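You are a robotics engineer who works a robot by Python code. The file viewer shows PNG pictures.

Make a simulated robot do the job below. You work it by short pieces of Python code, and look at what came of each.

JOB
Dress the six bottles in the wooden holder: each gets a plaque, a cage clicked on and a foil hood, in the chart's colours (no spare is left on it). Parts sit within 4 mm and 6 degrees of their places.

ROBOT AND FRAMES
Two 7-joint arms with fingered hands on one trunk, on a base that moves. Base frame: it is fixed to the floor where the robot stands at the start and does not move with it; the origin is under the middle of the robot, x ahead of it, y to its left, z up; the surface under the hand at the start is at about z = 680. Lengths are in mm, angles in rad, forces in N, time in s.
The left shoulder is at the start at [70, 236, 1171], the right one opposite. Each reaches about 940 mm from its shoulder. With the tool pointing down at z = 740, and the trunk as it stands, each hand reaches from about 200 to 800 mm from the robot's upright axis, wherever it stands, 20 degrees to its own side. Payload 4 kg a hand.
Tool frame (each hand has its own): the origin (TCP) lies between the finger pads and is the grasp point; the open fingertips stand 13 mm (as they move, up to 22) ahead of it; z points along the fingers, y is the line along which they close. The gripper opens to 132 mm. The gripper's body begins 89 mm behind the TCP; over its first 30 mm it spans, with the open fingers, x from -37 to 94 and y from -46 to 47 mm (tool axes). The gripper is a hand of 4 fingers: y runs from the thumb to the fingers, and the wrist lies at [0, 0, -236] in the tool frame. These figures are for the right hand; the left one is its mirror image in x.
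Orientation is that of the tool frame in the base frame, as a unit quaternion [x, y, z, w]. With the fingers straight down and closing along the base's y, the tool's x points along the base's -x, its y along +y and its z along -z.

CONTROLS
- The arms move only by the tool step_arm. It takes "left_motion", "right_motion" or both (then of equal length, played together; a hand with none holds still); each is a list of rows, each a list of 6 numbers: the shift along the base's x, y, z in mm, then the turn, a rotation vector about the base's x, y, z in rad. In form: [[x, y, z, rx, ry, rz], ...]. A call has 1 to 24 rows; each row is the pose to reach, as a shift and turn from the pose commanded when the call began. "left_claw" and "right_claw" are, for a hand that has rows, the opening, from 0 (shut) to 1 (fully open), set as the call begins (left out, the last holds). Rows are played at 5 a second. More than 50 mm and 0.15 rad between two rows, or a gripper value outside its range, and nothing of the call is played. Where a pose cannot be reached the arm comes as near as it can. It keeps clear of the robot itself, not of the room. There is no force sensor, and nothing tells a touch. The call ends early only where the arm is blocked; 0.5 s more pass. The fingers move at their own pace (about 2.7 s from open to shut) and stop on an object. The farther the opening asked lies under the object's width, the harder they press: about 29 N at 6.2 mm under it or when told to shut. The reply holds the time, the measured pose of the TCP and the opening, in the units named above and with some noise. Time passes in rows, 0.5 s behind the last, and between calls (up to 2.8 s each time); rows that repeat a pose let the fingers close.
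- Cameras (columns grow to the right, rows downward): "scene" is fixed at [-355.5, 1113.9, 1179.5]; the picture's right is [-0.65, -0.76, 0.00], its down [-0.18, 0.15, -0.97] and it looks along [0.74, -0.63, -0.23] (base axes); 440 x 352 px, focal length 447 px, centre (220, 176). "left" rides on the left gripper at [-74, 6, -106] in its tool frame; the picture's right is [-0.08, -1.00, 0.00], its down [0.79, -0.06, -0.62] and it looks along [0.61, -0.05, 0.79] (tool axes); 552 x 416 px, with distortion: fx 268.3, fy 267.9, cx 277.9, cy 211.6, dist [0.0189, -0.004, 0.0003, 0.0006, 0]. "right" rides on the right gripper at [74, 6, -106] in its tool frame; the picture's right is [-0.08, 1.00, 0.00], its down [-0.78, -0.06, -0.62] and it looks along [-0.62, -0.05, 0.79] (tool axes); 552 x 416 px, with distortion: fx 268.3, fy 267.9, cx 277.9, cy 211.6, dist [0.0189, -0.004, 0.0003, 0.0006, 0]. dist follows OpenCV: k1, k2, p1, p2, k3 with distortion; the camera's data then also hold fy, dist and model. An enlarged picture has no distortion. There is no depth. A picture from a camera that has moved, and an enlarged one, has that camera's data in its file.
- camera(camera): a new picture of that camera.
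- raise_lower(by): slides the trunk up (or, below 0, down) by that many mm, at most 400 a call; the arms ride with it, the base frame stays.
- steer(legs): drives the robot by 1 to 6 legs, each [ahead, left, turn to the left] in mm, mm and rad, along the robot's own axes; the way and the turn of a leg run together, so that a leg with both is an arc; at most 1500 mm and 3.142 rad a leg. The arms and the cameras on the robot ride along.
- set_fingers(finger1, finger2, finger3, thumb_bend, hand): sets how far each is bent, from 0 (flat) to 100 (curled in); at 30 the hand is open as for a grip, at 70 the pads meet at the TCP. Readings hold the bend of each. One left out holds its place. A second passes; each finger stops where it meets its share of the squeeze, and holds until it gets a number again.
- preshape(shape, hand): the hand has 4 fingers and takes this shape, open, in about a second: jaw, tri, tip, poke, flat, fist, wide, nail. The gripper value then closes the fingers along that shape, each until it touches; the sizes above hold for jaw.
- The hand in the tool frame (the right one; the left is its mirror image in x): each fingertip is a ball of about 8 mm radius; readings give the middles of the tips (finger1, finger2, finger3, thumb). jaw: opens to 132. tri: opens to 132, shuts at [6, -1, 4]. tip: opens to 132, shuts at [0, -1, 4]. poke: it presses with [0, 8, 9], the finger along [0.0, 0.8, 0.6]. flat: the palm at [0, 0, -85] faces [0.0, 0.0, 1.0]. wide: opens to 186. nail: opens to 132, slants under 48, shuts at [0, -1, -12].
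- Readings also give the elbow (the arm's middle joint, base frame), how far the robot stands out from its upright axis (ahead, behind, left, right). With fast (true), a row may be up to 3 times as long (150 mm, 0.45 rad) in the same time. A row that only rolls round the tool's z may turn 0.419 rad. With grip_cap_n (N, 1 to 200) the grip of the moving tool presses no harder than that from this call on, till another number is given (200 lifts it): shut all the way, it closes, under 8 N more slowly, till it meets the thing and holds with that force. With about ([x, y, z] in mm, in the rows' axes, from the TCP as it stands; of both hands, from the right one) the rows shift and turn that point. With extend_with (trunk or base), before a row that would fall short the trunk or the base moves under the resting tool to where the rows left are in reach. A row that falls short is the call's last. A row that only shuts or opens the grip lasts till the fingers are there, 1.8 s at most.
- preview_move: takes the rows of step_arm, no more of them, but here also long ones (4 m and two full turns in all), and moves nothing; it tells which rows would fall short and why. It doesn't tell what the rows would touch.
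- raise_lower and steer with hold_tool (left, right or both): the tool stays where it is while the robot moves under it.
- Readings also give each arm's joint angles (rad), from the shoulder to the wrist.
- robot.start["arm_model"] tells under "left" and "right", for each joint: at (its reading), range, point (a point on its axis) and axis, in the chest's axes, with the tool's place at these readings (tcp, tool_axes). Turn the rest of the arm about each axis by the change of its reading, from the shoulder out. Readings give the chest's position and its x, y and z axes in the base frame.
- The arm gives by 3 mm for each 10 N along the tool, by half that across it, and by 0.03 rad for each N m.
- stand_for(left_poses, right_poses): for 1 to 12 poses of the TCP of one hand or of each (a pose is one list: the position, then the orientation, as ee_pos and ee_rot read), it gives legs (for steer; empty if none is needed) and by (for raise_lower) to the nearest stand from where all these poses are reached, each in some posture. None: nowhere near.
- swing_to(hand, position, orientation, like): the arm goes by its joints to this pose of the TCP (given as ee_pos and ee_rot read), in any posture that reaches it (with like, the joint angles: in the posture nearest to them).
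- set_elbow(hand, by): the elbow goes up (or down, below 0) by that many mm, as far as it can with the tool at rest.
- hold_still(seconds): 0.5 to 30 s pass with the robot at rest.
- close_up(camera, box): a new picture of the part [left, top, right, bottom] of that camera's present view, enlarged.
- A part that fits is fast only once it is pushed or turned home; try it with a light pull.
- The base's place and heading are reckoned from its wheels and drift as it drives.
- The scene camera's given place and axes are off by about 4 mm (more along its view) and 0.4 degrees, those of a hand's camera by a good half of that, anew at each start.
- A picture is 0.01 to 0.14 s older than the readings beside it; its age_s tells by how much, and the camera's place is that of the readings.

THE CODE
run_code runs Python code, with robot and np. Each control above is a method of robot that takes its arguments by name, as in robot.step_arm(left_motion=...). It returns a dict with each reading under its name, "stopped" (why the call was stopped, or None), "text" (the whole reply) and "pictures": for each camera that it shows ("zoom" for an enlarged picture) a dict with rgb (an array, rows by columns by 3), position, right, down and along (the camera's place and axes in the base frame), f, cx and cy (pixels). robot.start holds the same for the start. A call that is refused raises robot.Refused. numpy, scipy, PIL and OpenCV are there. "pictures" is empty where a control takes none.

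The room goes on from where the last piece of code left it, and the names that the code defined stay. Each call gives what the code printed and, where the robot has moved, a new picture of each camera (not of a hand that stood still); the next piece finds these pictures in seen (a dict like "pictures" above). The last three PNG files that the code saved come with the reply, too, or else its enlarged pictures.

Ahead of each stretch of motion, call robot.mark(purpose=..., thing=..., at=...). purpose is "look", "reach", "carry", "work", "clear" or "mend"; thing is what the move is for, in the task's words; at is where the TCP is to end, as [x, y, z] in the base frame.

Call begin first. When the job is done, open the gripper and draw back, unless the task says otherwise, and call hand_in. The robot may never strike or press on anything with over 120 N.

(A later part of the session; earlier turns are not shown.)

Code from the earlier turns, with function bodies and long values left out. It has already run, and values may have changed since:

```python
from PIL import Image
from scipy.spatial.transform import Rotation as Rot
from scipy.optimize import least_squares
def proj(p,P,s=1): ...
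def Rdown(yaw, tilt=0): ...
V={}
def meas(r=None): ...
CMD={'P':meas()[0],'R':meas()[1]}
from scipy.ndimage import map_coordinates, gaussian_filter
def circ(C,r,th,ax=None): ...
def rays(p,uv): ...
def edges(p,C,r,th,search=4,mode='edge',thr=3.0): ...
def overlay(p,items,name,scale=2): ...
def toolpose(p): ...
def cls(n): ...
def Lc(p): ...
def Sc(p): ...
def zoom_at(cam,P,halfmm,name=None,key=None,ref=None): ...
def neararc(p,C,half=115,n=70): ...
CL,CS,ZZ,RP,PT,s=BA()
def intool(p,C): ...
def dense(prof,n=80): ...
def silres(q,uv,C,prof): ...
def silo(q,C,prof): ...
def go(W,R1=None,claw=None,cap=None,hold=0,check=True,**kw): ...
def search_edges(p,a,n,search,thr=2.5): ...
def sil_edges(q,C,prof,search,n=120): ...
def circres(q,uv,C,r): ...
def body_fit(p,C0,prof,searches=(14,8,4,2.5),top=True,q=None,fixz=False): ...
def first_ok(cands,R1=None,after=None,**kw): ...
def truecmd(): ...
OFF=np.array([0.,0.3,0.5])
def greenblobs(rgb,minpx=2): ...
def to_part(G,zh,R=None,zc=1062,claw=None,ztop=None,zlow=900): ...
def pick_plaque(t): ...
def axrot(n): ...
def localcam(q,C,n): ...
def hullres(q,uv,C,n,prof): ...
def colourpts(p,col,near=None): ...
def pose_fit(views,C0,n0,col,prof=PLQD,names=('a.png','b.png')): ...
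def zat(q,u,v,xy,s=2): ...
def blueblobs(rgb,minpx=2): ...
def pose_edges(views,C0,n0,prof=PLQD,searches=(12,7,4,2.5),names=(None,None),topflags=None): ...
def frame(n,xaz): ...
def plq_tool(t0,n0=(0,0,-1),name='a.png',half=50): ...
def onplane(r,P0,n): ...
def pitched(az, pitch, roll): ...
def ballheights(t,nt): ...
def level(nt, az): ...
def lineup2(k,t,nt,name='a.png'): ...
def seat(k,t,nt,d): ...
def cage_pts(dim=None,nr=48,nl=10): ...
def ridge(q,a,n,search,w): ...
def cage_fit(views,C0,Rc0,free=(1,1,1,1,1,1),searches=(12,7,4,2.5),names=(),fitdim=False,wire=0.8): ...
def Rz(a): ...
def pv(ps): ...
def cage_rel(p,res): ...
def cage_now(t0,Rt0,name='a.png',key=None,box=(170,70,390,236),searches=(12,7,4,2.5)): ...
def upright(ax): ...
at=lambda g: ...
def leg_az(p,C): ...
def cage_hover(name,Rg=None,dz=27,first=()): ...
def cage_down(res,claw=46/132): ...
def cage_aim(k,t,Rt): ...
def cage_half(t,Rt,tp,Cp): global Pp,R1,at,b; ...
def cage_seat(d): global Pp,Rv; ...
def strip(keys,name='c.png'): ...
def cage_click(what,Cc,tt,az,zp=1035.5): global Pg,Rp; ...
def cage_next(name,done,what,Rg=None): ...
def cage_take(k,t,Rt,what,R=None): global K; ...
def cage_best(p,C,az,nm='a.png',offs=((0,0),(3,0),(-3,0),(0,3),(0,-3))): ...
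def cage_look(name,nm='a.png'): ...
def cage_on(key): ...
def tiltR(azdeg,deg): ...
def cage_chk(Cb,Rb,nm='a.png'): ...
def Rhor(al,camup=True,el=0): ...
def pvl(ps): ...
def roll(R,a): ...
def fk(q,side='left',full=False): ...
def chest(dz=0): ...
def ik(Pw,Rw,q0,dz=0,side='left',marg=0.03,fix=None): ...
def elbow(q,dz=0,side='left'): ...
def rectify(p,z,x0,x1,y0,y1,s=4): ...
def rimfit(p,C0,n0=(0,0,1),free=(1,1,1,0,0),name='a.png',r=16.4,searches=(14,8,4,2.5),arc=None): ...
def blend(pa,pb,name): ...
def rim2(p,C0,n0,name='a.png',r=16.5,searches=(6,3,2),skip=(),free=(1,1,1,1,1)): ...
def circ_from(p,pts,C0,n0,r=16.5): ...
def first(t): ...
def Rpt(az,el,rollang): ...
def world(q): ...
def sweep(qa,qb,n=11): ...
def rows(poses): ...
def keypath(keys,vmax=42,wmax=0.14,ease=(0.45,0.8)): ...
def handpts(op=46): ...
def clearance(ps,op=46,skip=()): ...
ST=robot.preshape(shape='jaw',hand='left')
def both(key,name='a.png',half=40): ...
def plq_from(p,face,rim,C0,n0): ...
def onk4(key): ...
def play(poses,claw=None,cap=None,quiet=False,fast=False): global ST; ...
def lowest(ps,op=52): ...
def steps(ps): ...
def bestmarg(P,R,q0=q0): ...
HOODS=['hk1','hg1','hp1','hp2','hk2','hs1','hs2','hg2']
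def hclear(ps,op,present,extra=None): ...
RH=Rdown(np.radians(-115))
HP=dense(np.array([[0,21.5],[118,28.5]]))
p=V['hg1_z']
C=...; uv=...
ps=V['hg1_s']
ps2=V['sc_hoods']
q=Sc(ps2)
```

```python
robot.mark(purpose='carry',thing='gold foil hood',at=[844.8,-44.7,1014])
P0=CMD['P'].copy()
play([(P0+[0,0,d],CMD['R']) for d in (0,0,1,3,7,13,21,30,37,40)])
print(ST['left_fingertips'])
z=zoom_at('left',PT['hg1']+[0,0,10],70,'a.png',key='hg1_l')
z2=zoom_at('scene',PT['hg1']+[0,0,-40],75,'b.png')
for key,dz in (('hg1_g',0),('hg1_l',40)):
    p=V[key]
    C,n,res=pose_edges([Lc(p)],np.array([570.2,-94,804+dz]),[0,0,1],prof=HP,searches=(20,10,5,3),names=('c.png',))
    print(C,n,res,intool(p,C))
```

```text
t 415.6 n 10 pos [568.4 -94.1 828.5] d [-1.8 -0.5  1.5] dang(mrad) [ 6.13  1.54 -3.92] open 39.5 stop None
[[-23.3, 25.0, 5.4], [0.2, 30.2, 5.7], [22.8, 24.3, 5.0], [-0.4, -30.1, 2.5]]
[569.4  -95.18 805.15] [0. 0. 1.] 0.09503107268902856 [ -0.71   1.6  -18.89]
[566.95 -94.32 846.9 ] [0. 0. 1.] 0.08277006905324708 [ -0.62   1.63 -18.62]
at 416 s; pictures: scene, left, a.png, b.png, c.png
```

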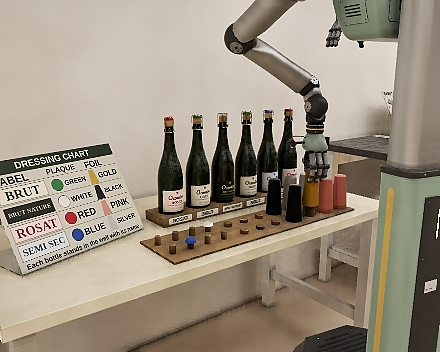

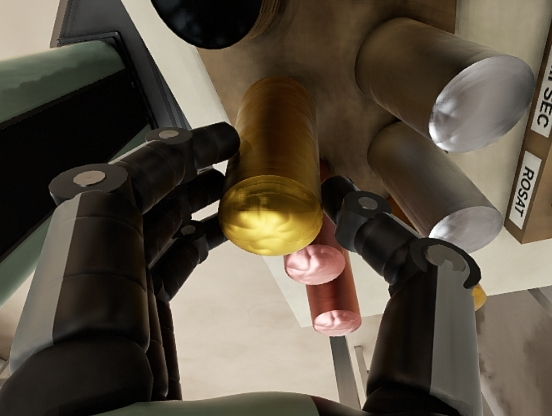

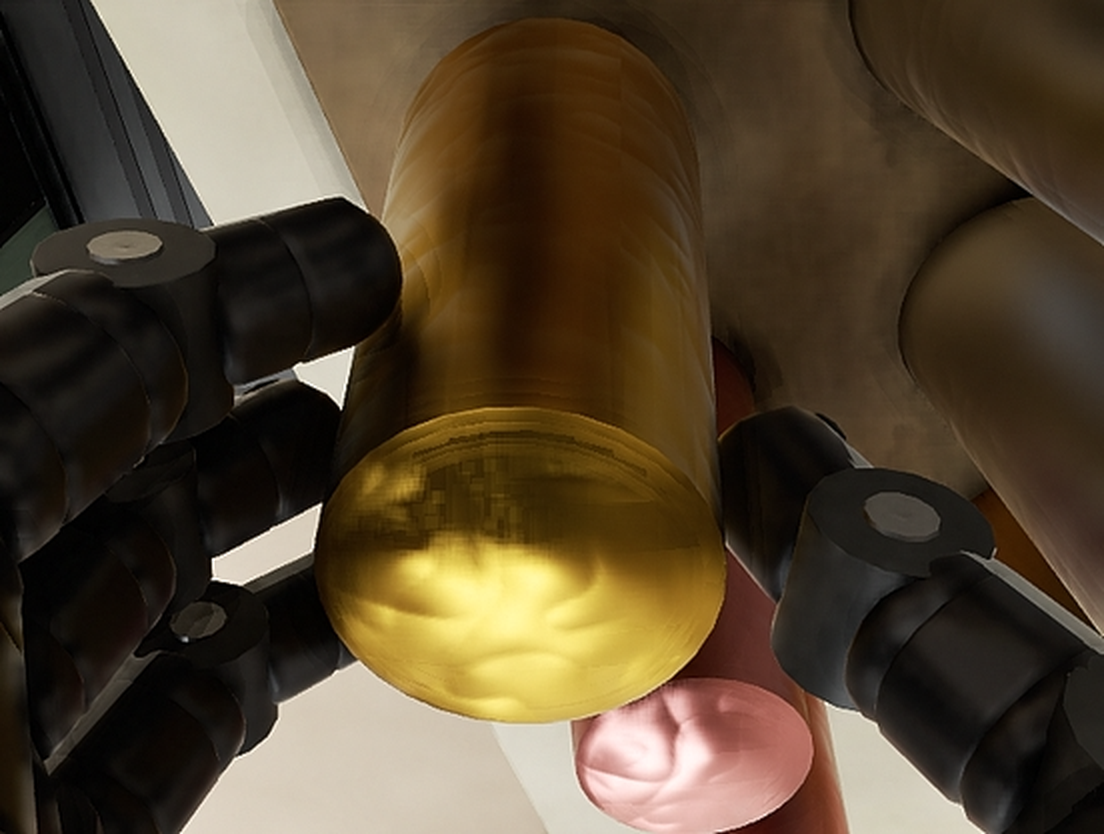

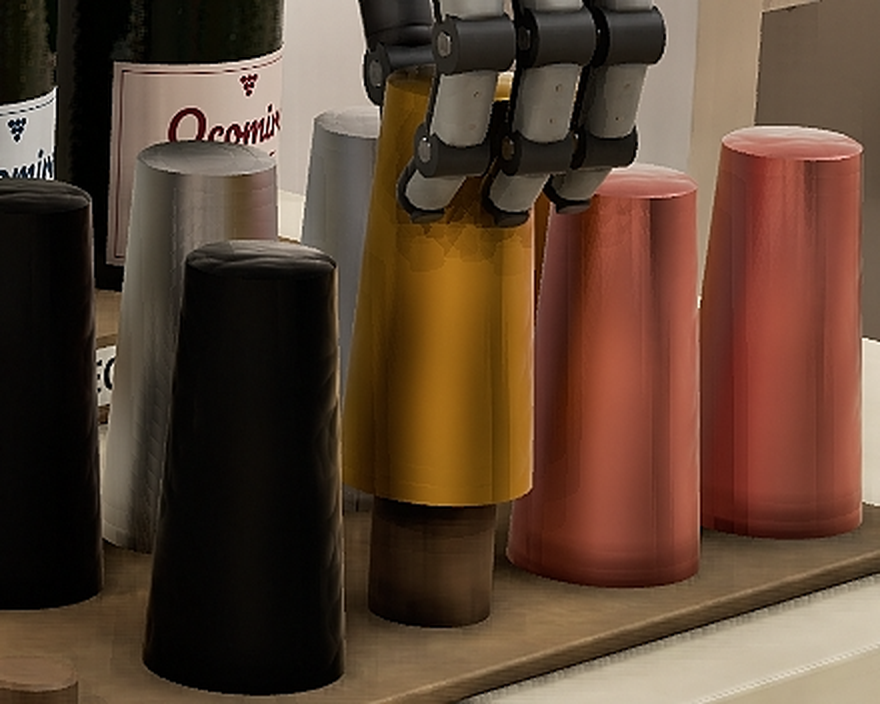

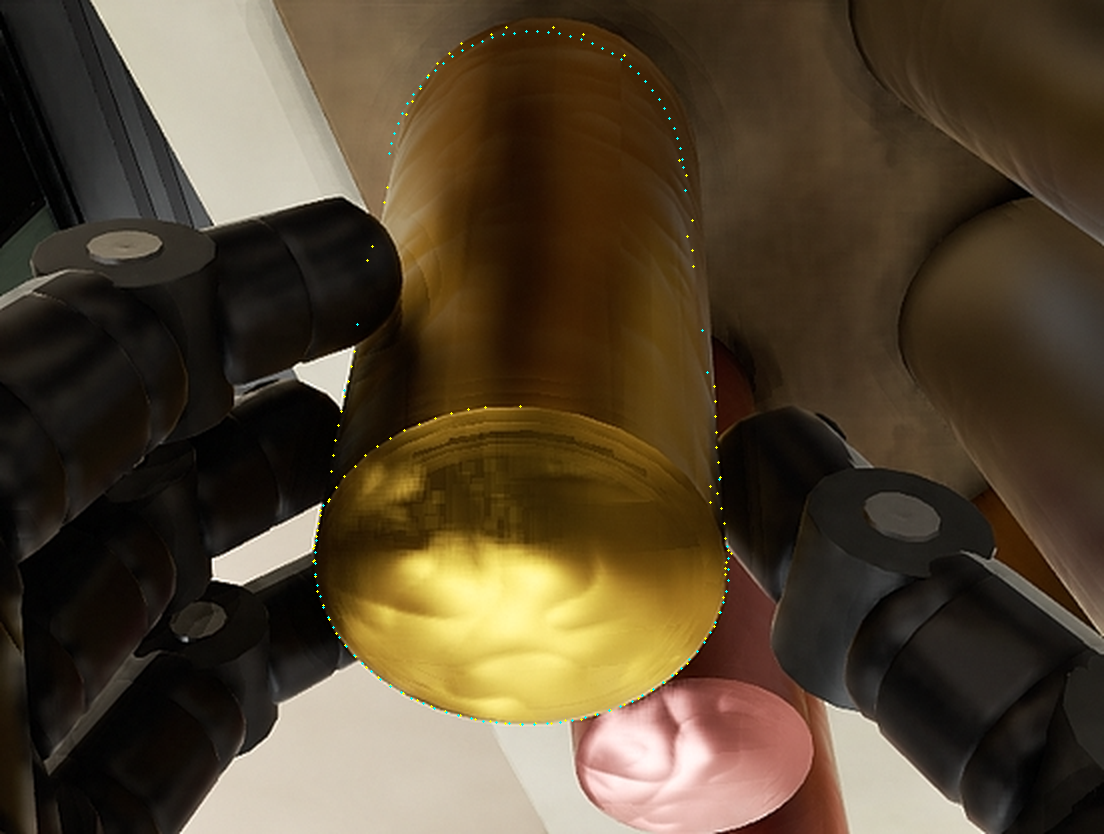

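```python
HP=dense(np.array([[0,21.3],[118,28.8]]))
AX={'k1':(857.8,290.5),'k2':(852.8,179.1),'k3':(848.8,66.5),'k4':(844.9,-44.6),'k5':(840.5,-156.3),'k6':(836.4,-269.6)}
def hoodpts(t):
    th=np.linspace(0,2*np.pi,16,endpoint=False)
    return np.array([[t[0]+r*np.cos(a),t[1]+r*np.sin(a),t[2]+d,0] for d,r in ((118,28.8),(80,26.5),(40,24)) for a in th])
def held_clear(ps,t,present,dressed=()):
    H=hoodpts(t); best=(1e9,)
    for i,(P,R) in enumerate(ps):
        X=P+H[:,:3]@R.T
        for k in present:
            dr=np.linalg.norm(X[:,:2]-PT[k][:2],axis=1)-np.interp(X[:,2],[688,806.6],[28.8,21.5]); dz=X[:,2]-809
            d=np.where(dz>0,np.hypot(np.maximum(dr,0),dz),dr).min()
            if d<best[0]: best=(round(float(d),1),i,k)
    b2=(1e9,)
    for i,(P,R) in enumerate(ps):
        X=P+H[:,:3]@R.T
        for k in AX:
            dr=np.linalg.norm(X[:,:2]-AX[k],axis=1)-np.interp(X[:,2],[700,840,900,915,1035],[45,45,32,29,21.5]); dz=X[:,2]-(1035 if k in dressed else 1031)
            d=np.where(dz>0,np.hypot(np.maximum(dr,0),dz),dr).min()
            if d<b2[0]: b2=(round(float(d),1),i,k)
    return best,b2
def hood_path(k,t,zup=935,gap=14,**kw):
    P0=CMD['P'].copy(); R=CMD['R']; K=np.array(AX[k]); h=K-(R@np.r_[t[0],t[1],0])[:2]-OFF[:2]; zh=1031+gap+118+t[2]; c=[]
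    for f,f2,zm in [(0.55,0.92,1040),(0.7,0.97,1020),(0.85,1.0,1000),(0.35,0.8,1060)]:
        c.append(([[P0[0],P0[1],zup+25],[(P0[0]+K[0]-100)/2+10,P0[1]+(K[1]-P0[1])*f,zm],[K[0]-100,P0[1]+(K[1]-P0[1])*f2,zh+6],[*h,zh]],[35,120,60]))
    return first_ok(c,None,after=[[*h,1075],[*h,1010]],v0=kw.get('v0',12),acc=11,v1=6)
PRES=[h for h in HOODS if h!='hg1']; DRESSED=[]
t=np.array([-0.6,0.8,-18.6])
ps=hood_path('k4',t)
print(len(ps),held_clear(ps,t,PRES)); print(np.round([p for p,_ in ps]))
```

```text
15 ((25.2, 0, 'hk1'), (14.4, 13, 'k4'))
[[ 570.  -94.  838.]
 [ 570.  -94.  860.]
 [ 570.  -94.  891.]
 [ 571.  -93.  933.]
 [ 586.  -89.  971.]
 [ 617.  -81.  998.]
 [ 647.  -72. 1025.]
 [ 675.  -65. 1056.]
 [ 701.  -59. 1088.]
 [ 727.  -53. 1120.]
 [ 762.  -49. 1142.]
 [ 798.  -47. 1147.]
 [ 824.  -46. 1146.]
 [ 840.  -46. 1145.]
 [ 845.  -46. 1144.]]
at 416 s; pictures: scene
```

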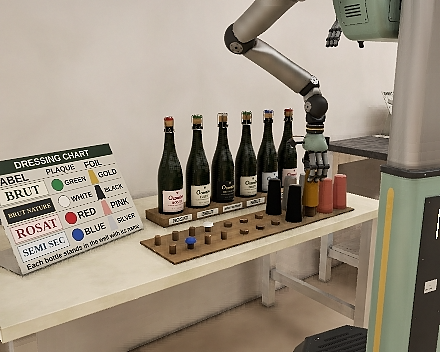

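```python
r=play(ps); print(r['left_joint angles'],r['chest position'],ST['left_fingertips'])
def over_pics(k,tag):
    P,R=meas()
    zoom_at('left',P+[0,0,-25],70,'a.png',key=tag+'_l')
    zoom_at('scene',[*AX[k],P[2]-65],95,'b.png',key=tag+'_s')
over_pics('k4','o4')
r=robot.camera(camera='right')['pictures']['right']; Image.fromarray(r['rgb']).resize((1104,832),Image.LANCZOS).save('c.png')
```

```text
t 418.9 n 15 pos [ 845.3  -45.8 1145.9] d [-0.07 -0.02  1.5 ] dang(mrad) [ 5.67  5.98 -5.61] open 39.4 stop None
[1.932, 0.565, -2.056, 1.796, -1.23, 0.232, -0.571] [293.8, -93.3, 1448.1] [[-23.3, 25.0, 5.4], [0.2, 30.2, 5.7], [22.8, 24.3, 5.0], [-0.4, -30.1, 2.5]]
at 419 s; pictures: scene, left, a.png, b.png, c.png
```

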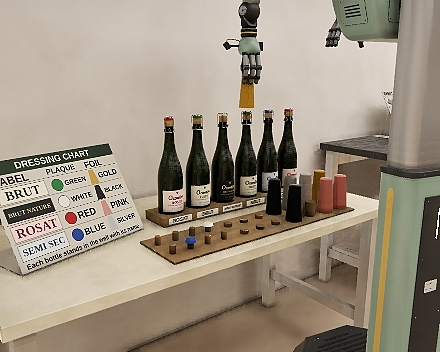

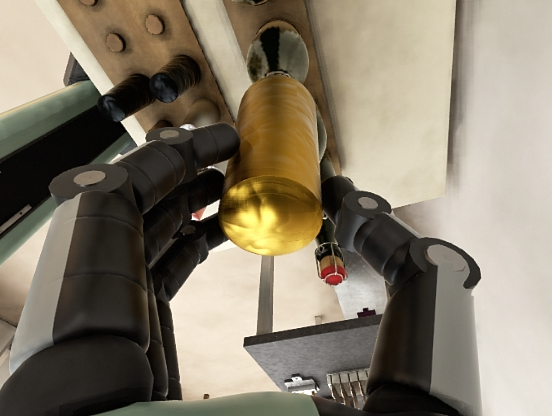

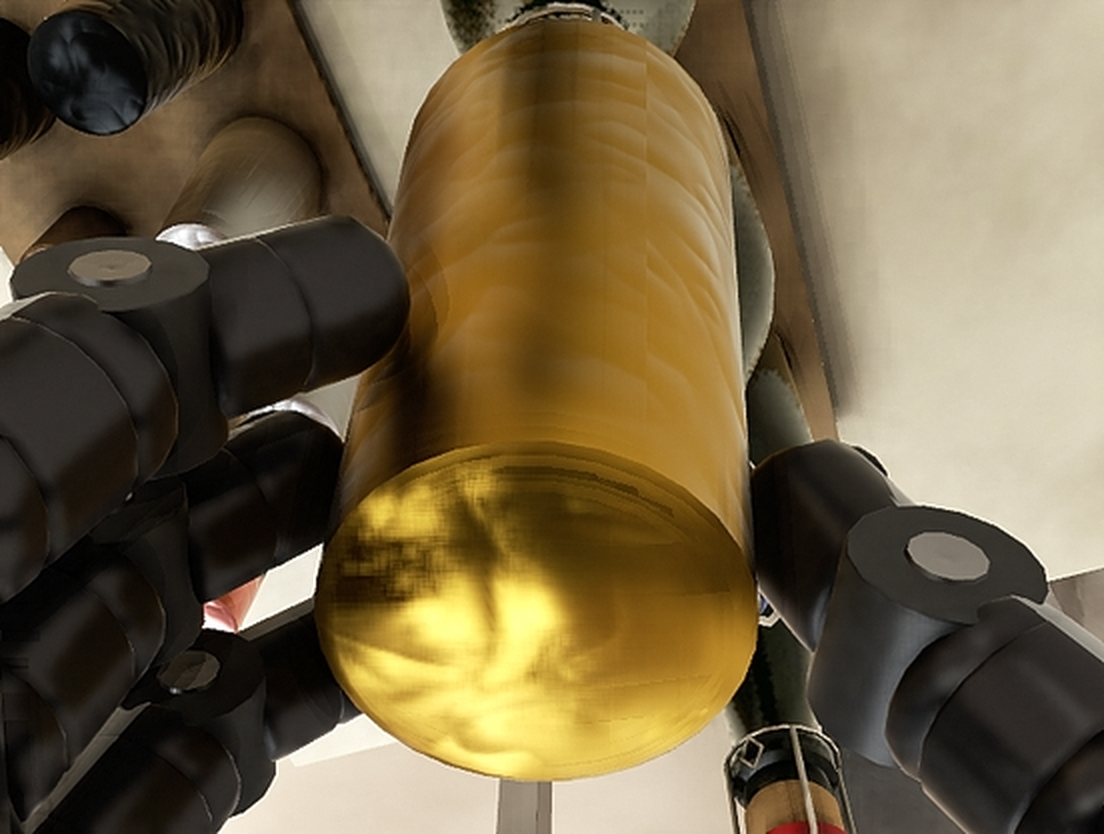

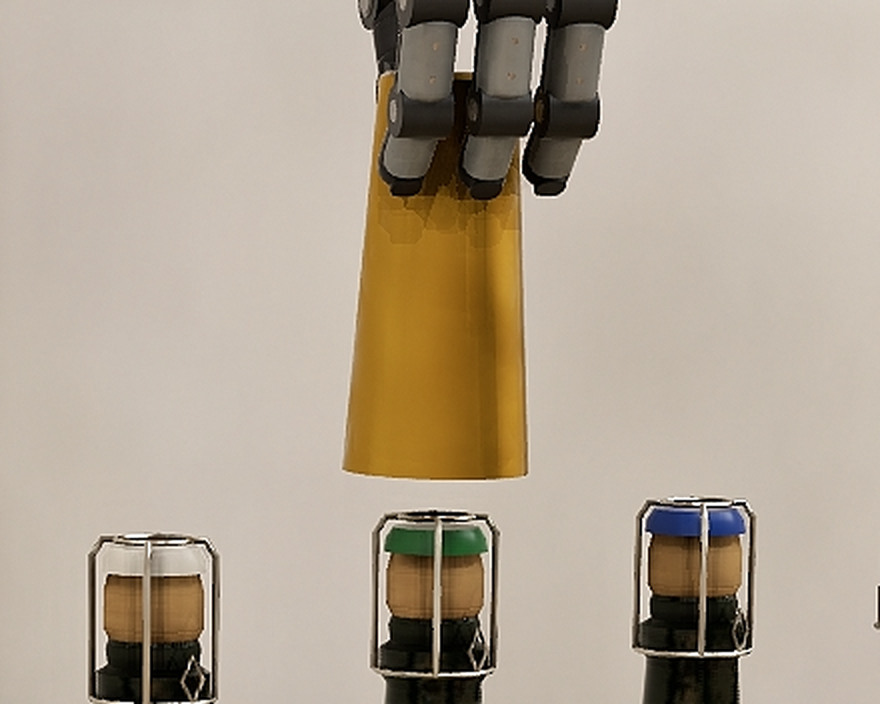

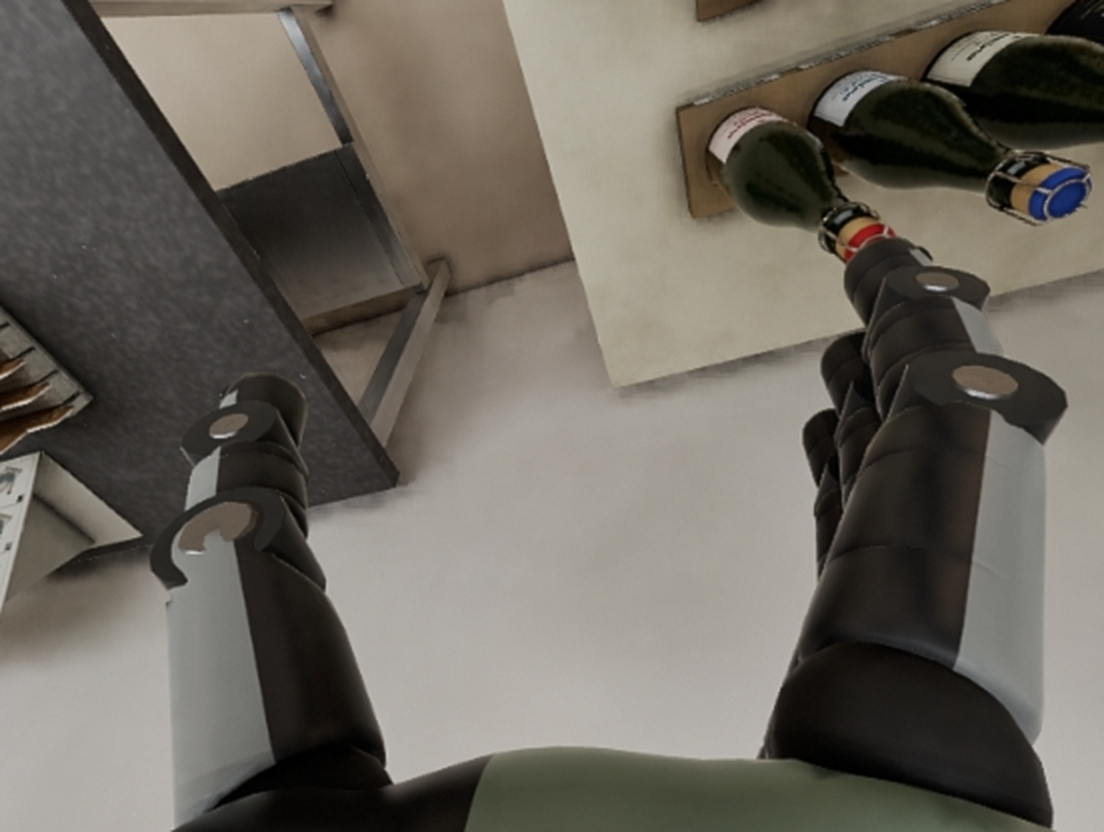

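```python
np.set_printoptions(precision=3,suppress=True)
def hood_pose(pl,ps,C0,n0=(0,0,1),names=('a.png','b.png')):
    """top centre and axis of a held hood; the scene view has its own sideways and height offset"""
    ql,qs=Lc(pl),Sc(ps); C=np.array(C0,float); n=np.array(n0,float); o=np.zeros(2)
    rs=np.array(qs['right']); up=np.array([0,0,1.])
    for q in (ql,qs): q['_f']=gaussian_filter(q['rgb'].astype(float),(0.7,0.7,0))
    for sr in (14,8,5,3,2.5):
        wl=localcam(ql,C,n); ul=sil_edges(wl,np.zeros(3),HP,sr,160); vl=edges(wl,np.zeros(3),HP[0,1],neararc(wl,np.zeros(3),85,40),min(sr,6))
        Cs=C+o[0]*rs+o[1]*up; ws=localcam(qs,Cs,n); A=axrot(n)
        # scene: the two flanks below the fingers, and the lower rim
        d=np.linspace(45,112,30); side=np.cross(A.T@(Cs-np.array(qs['position'])),[0,0,1.]); side/=np.linalg.norm(side)
        us=[];ss=[]
        for sg in (1,-1):
            a=proj(ws,[sg*side*np.interp(x,HP[:,0],HP[:,1])-[0,0,x] for x in d]); e=search_edges(ws,a,np.tile([1.,0],(len(a),1)),min(sr,8)); us.append(e); ss+= [sg]*len(e)
        us=np.concatenate(us); ss=np.array(ss)
        vs=edges(ws,np.array([0,0,-118.]),HP[-1,1],neararc(ws,np.zeros(3),60,30),min(sr,6))
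        nn=lambda x:A@np.array([x[3]/100,x[4]/100,1])/np.linalg.norm([x[3]/100,x[4]/100,1])
        def f(x):
            n_=nn(x); w=localcam(ql,x[:3],n_); k=abs(w['position'][2])/np.linalg.norm(w['position'])
            r=[silres(w,ul,np.zeros(3),HP)*k,circres(w,vl,np.zeros(3),HP[0,1])*k]
            c=x[:3]+x[5]*rs+x[6]*up; dd=rays(qs,us); O=np.array(qs['position']); m=np.cross(dd,n_); m/=np.linalg.norm(m,axis=1)[:,None]
            dist=m@(O-c); tt=np.array([np.linalg.lstsq(np.stack([a,-n_],1),c-O,rcond=None)[0][1] for a in dd])
            r.append(abs(dist)-np.interp(-tt,HP[:,0],HP[:,1]))
            w=localcam(qs,c,n_); r.append((proj(w,circ(np.array([0,0,-118.]),HP[-1,1],neararc(w,np.zeros(3),60,200)))[None]-vs[:,None]).__pow__(2).sum(2).min(1)**.5*0.5 if len(vs) else np.zeros(0))
            r.append(0.02*x[5:7]); return np.concatenate(r)
        s=least_squares(f,np.r_[C,0,0,o],loss='cauchy',f_scale=max(sr/20,0.15)); C,n,o=s.x[:3],nn(s.x),s.x[5:7]
    if names:
        overlay(ql,[(np.r_[ul,vl],(255,255,0)),(silo(localcam(ql,C,n),np.zeros(3),HP),(0,255,255))],names[0])
        overlay(qs,[(np.r_[us,vs],(255,255,0)),(silo(localcam(qs,C+o[0]*rs+o[1]*up,n),np.zeros(3),HP),(0,255,255))],names[1])
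    return C,n,o,float(np.median(abs(s.fun)))
P,R=toolpose(V['o4_l'])
C,n,o,res=hood_pose(V['o4_l'],V['o4_s'],P+R@t)
print('top',C,'axis',n,'scene offs',o,res,'mouth',C-118*n,'in tool',intool(V['o4_l'],C),R.T@n,'tool',P,CMD['P'])
```

```text
top [ 844.534  -45.156 1164.368] axis [-0.024 -0.009  1.   ] scene offs [ 1.773 -1.233] 0.06279146975810983 mouth [ 847.348  -44.127 1046.406] in tool [ -1.047   1.875 -19.412] [ 0.015  0.021 -1.   ] tool [ 845.748  -46.82  1144.946] [ 845.371  -45.782 1144.4  ]
at 419 s; pictures: a.png, b.png
```

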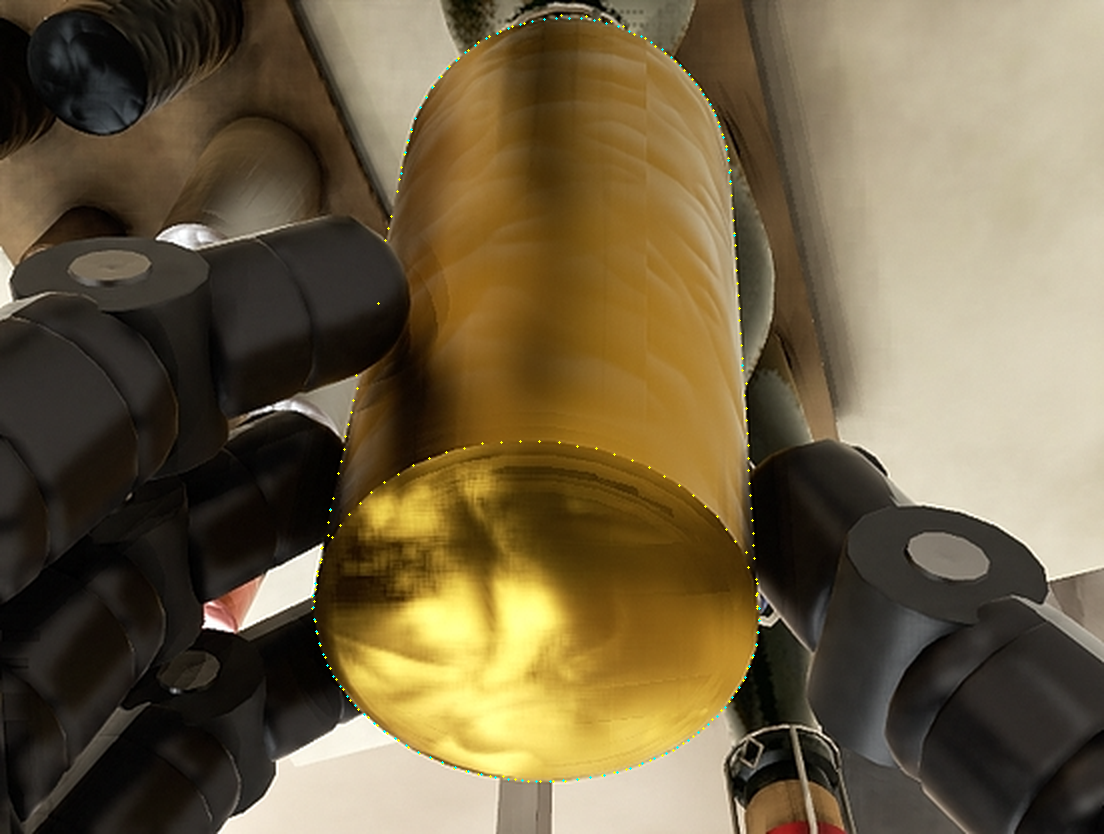

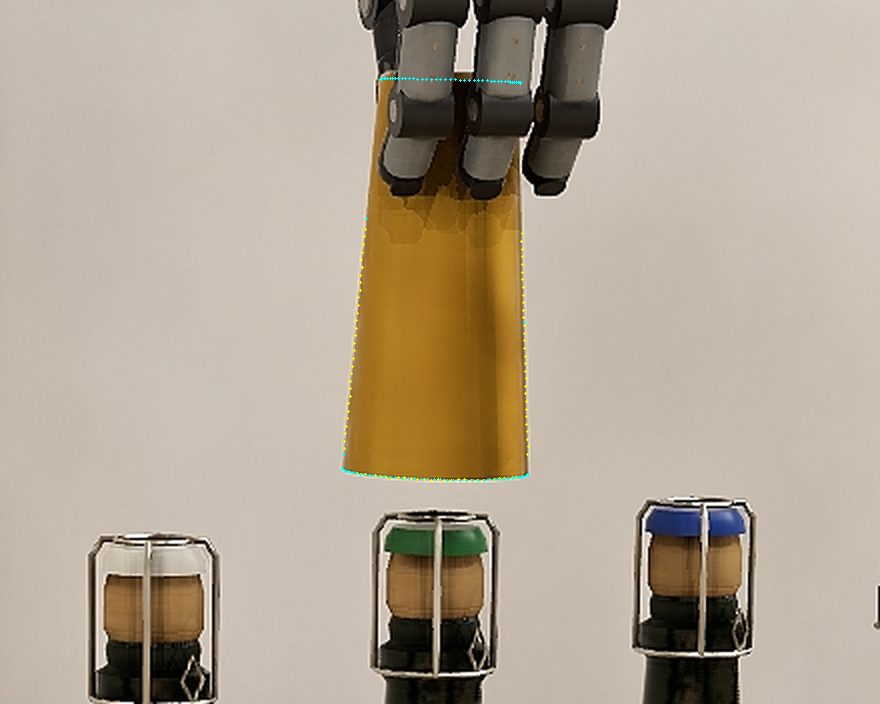

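```python
def slide_on(C,n,pl,shift,zrim=1035):
    P,R=toolpose(pl); tt=R.T@(C-P); top=CMD['P']+CMD['R']@tt
    a=np.cross(n,[0,0,1.]); R1=Rot.from_rotvec(a).as_matrix()@CMD['R']
    top1=top+np.r_[shift,0]; P1=top1-R1@tt; zend=zrim+tt[2]-OFF[2]*0
    dz=P1[2]-zend; fr=np.array([0.04,0.12,0.25,0.42,0.59,0.74,0.86,0.94,0.985,1.0]); ps=[]
    for i,f in enumerate(fr):
        g=min(1,(i+1)/3); Rg=Rot.from_rotvec(a*g).as_matrix()@CMD['R']; Pg=top+np.r_[shift,0]*g-Rg@tt; Pg[2]=P1[2]-dz*f; ps.append((Pg,Rg))
    return ps,tt
ps,tt=slide_on(C,n,V['o4_l'],np.array([1.0,1.8]))
print(np.round([p for p,_ in ps],1))
play(ps); print(ST['left_fingertips'])
P,R=meas()
zoom_at('left',P+[0,0,-25],75,'a.png',key='s4_l'); zoom_at('scene',[*AX['k4'],975],95,'b.png',key='s4_s')
P,R=toolpose(V['s4_l'])
C2,n2,o2,res=hood_pose(V['s4_l'],V['s4_s'],P+R@tt,names=None)
print('top',C2,'axis',n2,o2,res,'in tool',intool(V['s4_l'],C2),R.T@n2)
```

```text
[[ 845.6  -45.2 1139.2]
 [ 845.7  -44.7 1128.9]
 [ 845.9  -44.2 1112.2]
 [ 845.9  -44.2 1090.3]
 [ 845.9  -44.2 1068.4]
 [ 845.9  -44.2 1049.1]
 [ 845.9  -44.2 1033.6]
 [ 845.9  -44.2 1023.3]
 [ 845.9  -44.2 1017.5]
 [ 845.9  -44.2 1015.6]]
t 421.4 n 10 pos [ 846.3  -44.  1015. ] d [ 0.392  0.151 -0.588] dang(mrad) [ 3.034 -3.753 -0.105] open 39.4 stop None
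[[-23.2, 24.1, 4.3], [0.2, 30.2, 5.7], [22.8, 24.3, 5.0], [-0.4, -30.1, 2.5]]
top [ 843.893  -42.894 1034.816] axis [-0.005  0.003  1.   ] [ 0.644 -1.019] 0.054889016708827607 in tool [ -1.009   1.889 -19.376] [ 0.016  0.021 -1.   ]
at 421 s; pictures: scene, left, a.png, b.png
```

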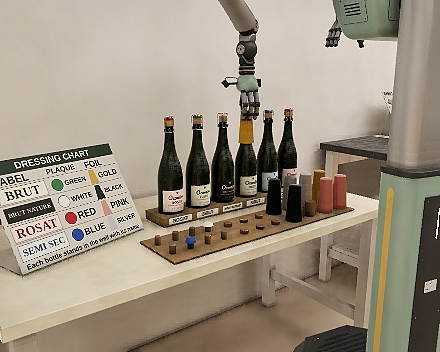

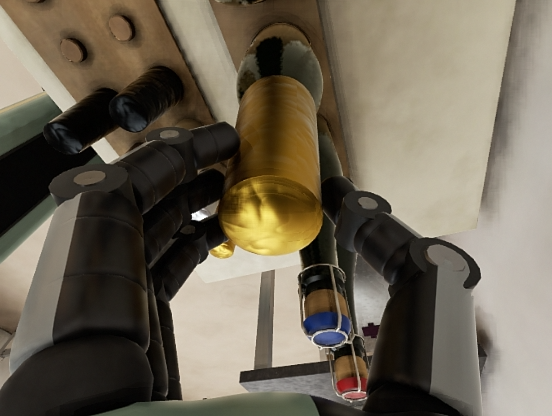

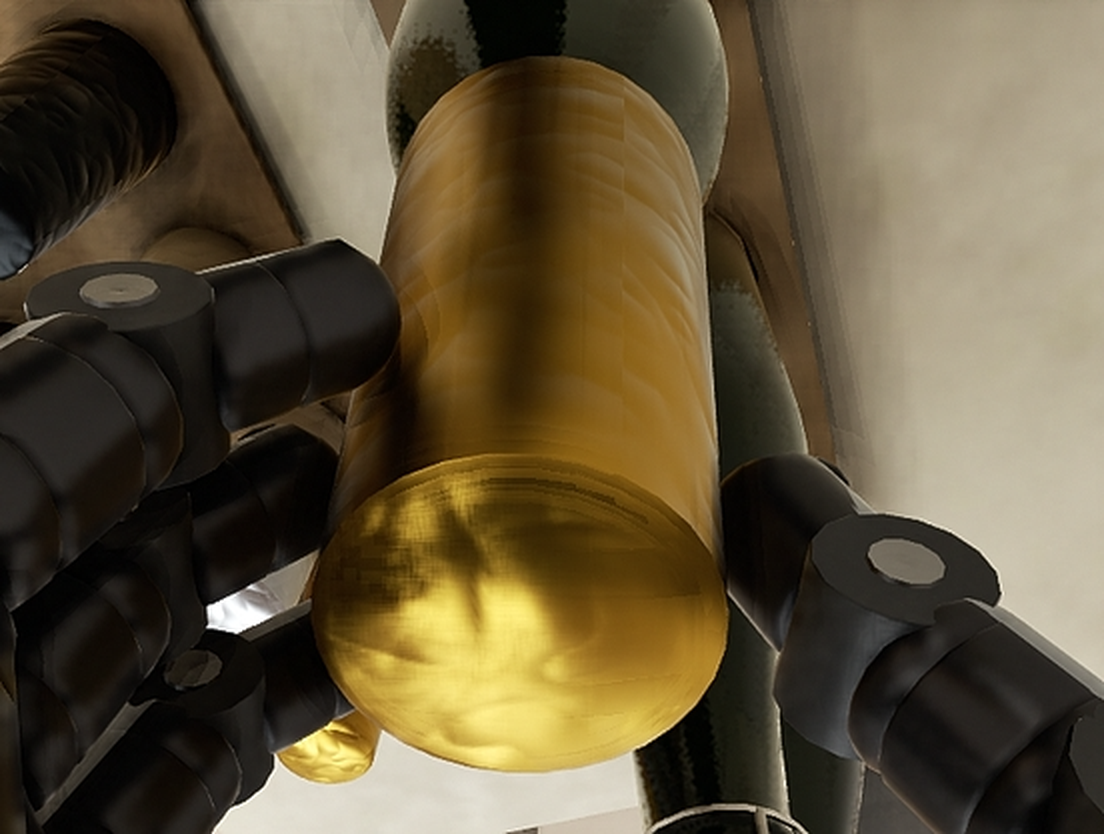

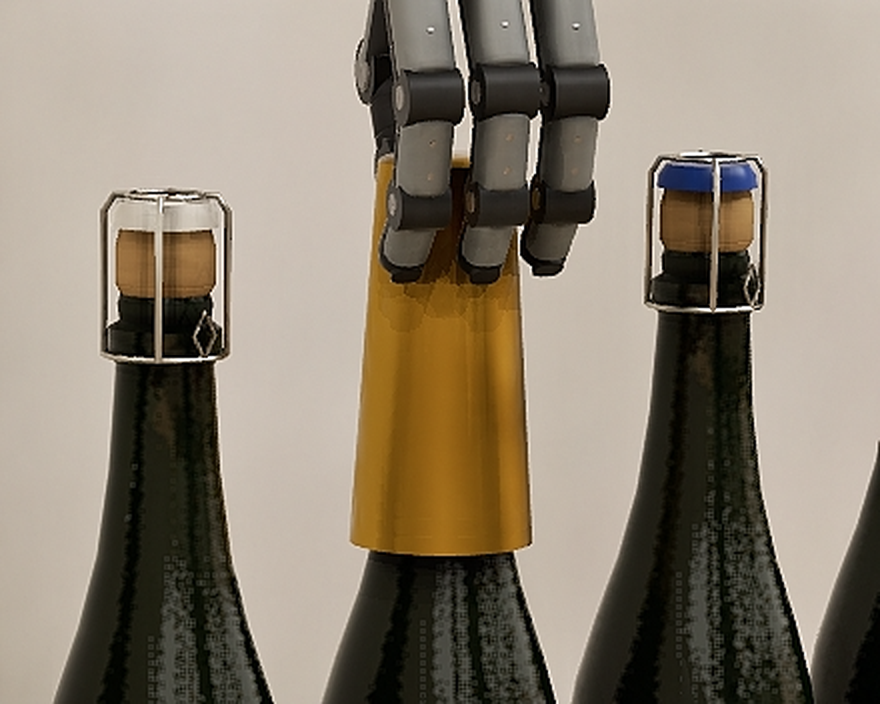

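```python
P0=CMD['P'].copy()
play([(P0-[0,0,d],CMD['R']) for d in (2.5,4.5,6)]); print(ST['left_fingertips'])
def seat_look(k,tag,tt=None,C0=None,names=None):
    P,R=meas()
    c=P+R@tt if C0 is None else np.array(C0,float)
    zoom_at('left',c-[0,0,44],75,'a.png',key=tag+'_l'); zoom_at('scene',[*AX[k],975],95,'b.png',key=tag+'_s')
    C2,n2,o2,res=hood_pose(V[tag+'_l'],V[tag+'_s'],c,names=names)
    P,R=toolpose(V[tag+'_l'])
    print('top',C2,'axis',n2,'scene offs',o2,'scene z',round(C2[2]+o2[1],2),'res',round(res,3),'in tool',intool(V[tag+'_l'],C2),R.T@n2)
    return C2,n2,o2
seat_look('k4','t4',tt)
```

```text
t 422.2 n 3 pos [ 846.1  -44.5 1010.3] d [ 0.192 -0.349  0.712] dang(mrad) [ 2.422 -6.515 -0.085] open 39.3 stop None
[[-23.2, 24.1, 4.3], [-0.1, 31.3, 5.5], [22.8, 24.3, 5.0], [-0.4, -30.1, 2.5]]
top [ 844.547  -44.642 1031.505] axis [-0.001 -0.006  1.   ] scene offs [-0.018 -0.422] scene z 1031.08 res 0.066 in tool [ -0.865   1.758 -20.085] [ 0.022  0.013 -1.   ]
at 422 s; pictures: scene, left, a.png, b.png
```

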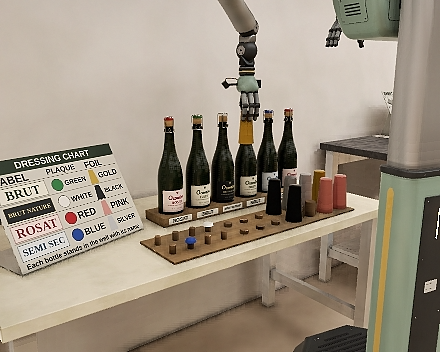

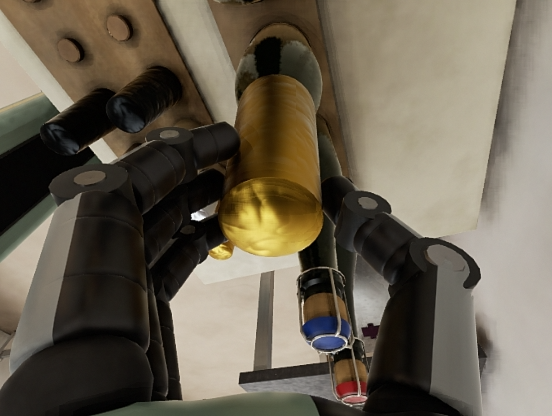

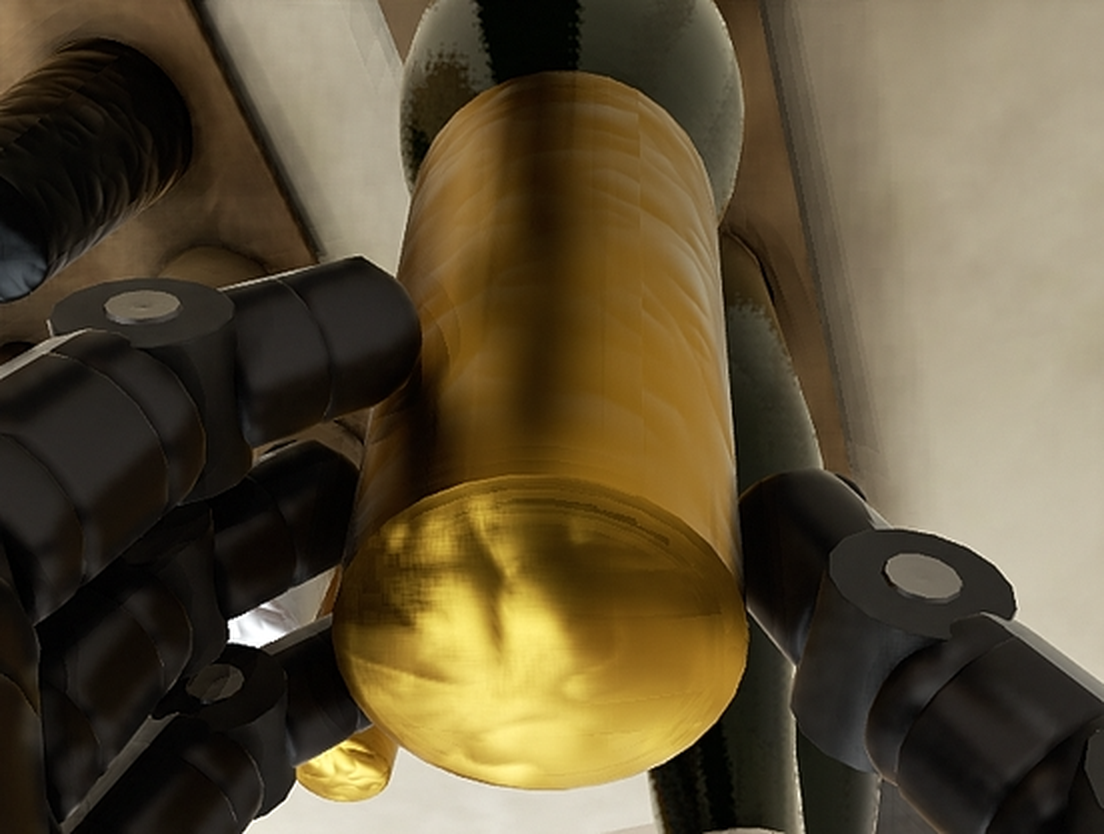

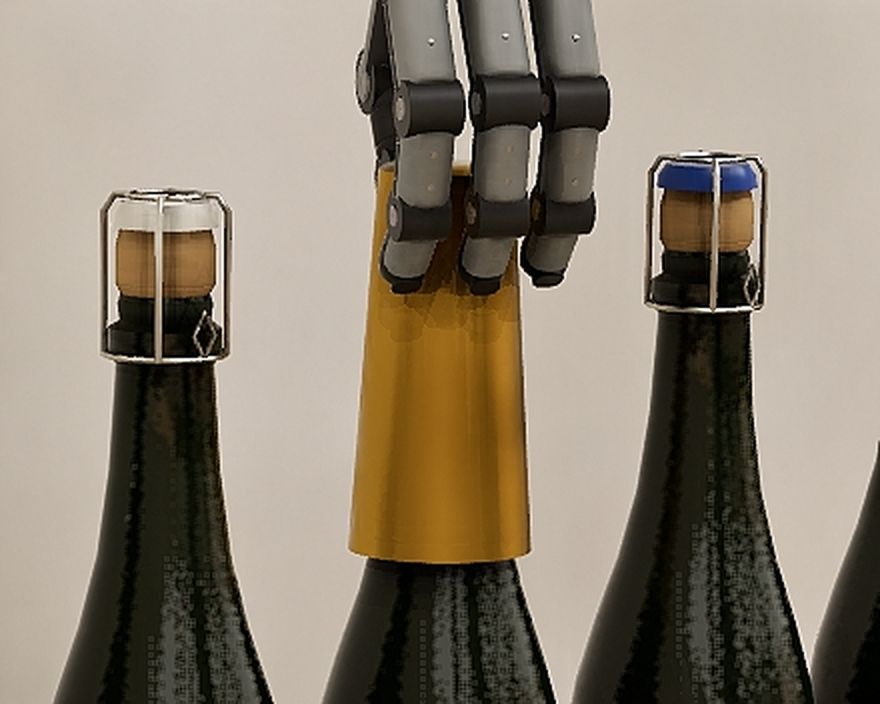

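```python
def hood_fit(h,tag):
    p=zoom_at('left',PT[h]-[0,0,30],75,key=tag)
    C,uv,res=body_fit(p,np.r_[PT[h][:2],805.3],HP,searches=(20,10,5,3),fixz=True)
    overlay(p,[(uv,(255,255,0)),(silo(Lc(p),C,HP),(0,255,255))],'a.png')
    P,R=toolpose(p); print(h,C,round(res,3),'in tool',intool(p,C),'tool',P,'cmd',CMD['P'])
    return C,P
def next_hood(k,h,name):
    robot.mark(purpose='clear',thing='foil hood on the bottle',at=[*CMD['P'][:2],1066])
    play([(CMD['P']+[0,0,1.5],CMD['R'])],claw=60/132,cap=200); print(ST['left_fingertips'])
    robot.mark(purpose='reach',thing=name,at=[*PT[h][:2],787])
    to_part(PT[h]+[-0.3,-0.5,0],830,R=RH,zc=1068,zlow=930,ztop=880)
    zoom_at('scene',[*AX[k],975],95,'b.png',key=k+'_hooded')
    return hood_fit(h,h+'_z')
DRESSED.append('k4')
C,P=next_hood('k4','hp1','pink foil hood')
```

```text
t 422.8 n 1 pos [ 846.   -44.2 1009.9] d [ 0.092 -0.049 -1.188] dang(mrad) [ 3.034 -3.753 -0.105] open 41.1 stop None
[[-22.8, 24.8, 4.7], [-0.4, 32.5, 6.0], [22.8, 24.3, 5.0], [0.3, -31.2, 4.7]]
t 426.0 n 14 pos [ 567.2 -174.6  826.5] d [-0.267 -0.601 -3.5  ] dang(mrad) [ 2.761 -0.612  1.602] open 59.4 stop None
[1.183, -0.016, -2.238, 1.663, -0.944, -0.447, -0.091] [294.3, -94.6, 1448.1]
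hp1 [ 565.972 -174.898  805.3  ] 0.078 in tool [-1.142 -0.196 23.067] tool [ 565.241 -175.87   828.364] cmd [ 567.467 -173.999  830.   ]
at 426 s; pictures: scene, left, b.png, a.png
```

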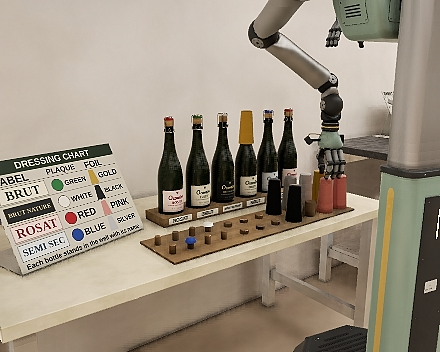

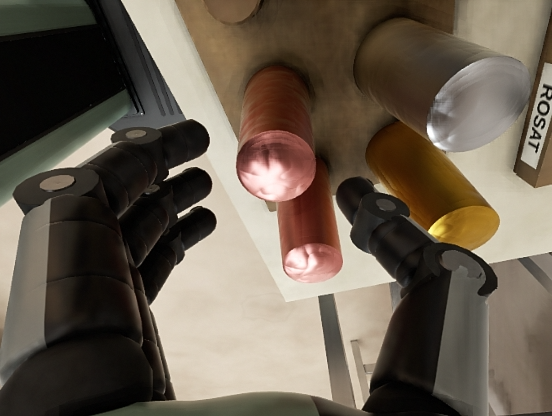

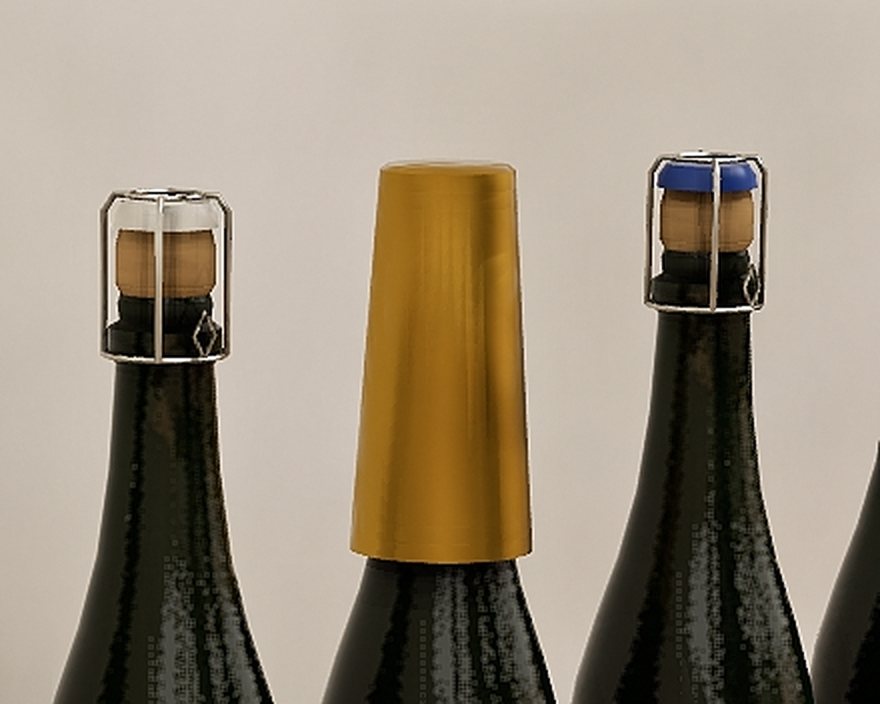

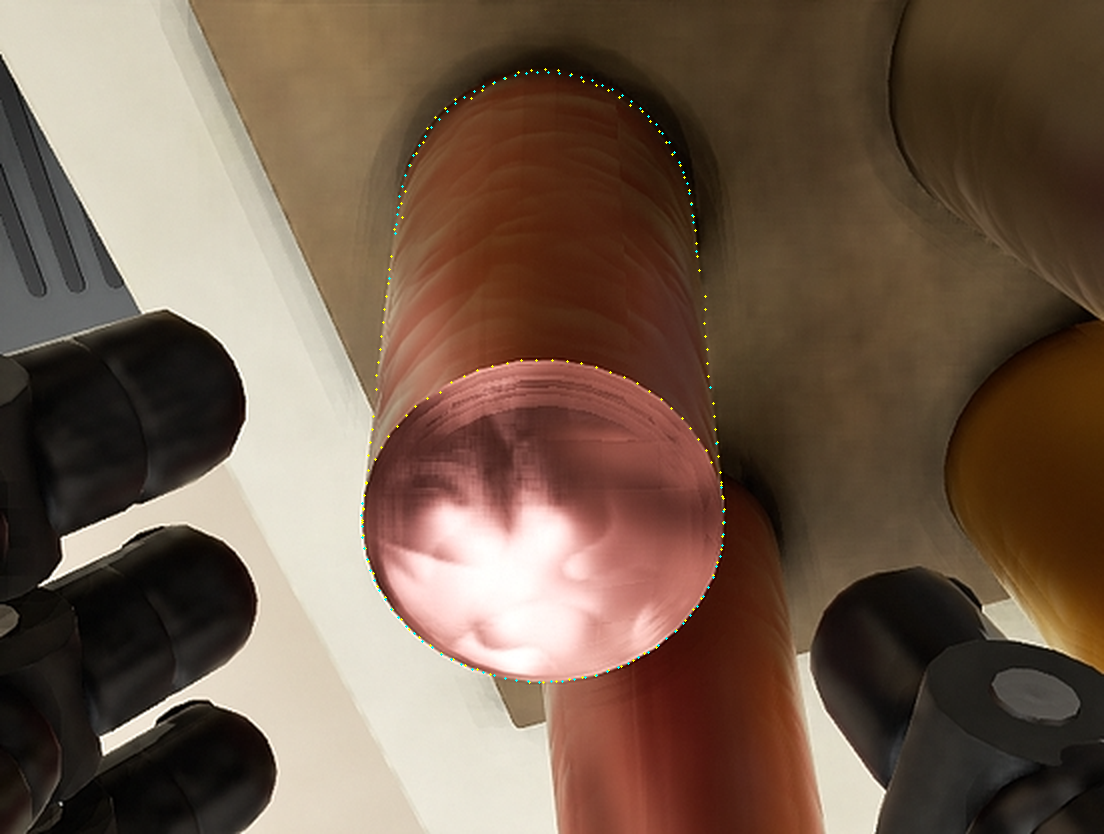

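```python
def grip_hood(h,xy,name):
    robot.mark(purpose='reach',thing=name,at=[*xy,787])
    go([[*xy,787]],v0=12,v1=6,acc=8)
    play([(CMD['P'].copy(),CMD['R'])],claw=20/132,cap=4); print(ST['left_fingertips'])
    p=zoom_at('left',PT[h]-[0,0,35],75,'a.png',key=h+'_g')
    C,n,res=pose_edges([Lc(p)],np.array([*xy,805]),[0,0,1],prof=HP,searches=(20,10,5,3),names=('c.png',))
    P,R=toolpose(p); t=intool(p,C); print(C,n,round(res,3),'in tool',t,R.T@n)
    zoom_at('scene',PT[h]+[0,0,-35],75,'b.png')
    return t
t=grip_hood('hp1',(568.1,-174.3),'pink foil hood')
```

```text
t 427.1 n 4 pos [ 568.1 -174.4  787.8] d [ 0.  -0.1  0.8] dang(mrad) [ 2.761 -0.612  1.602] open 59.4 stop None
t 428.4 n 1 pos [ 568.1 -174.2  787.9] d [0.  0.1 0.9] dang(mrad) [ 2.761 -0.612  1.602] open 39.1 stop None
[[-22.8, 24.0, 4.7], [0.1, 31.7, 6.7], [22.8, 24.6, 4.7], [-0.2, -30.0, 2.2]]
[ 566.213 -174.931  807.027] [0. 0. 1.] 0.072 in tool [ -0.144   1.243 -19.216] [-0.003 -0.002 -1.   ]
at 428 s; pictures: scene, left, a.png, c.png, b.png
```

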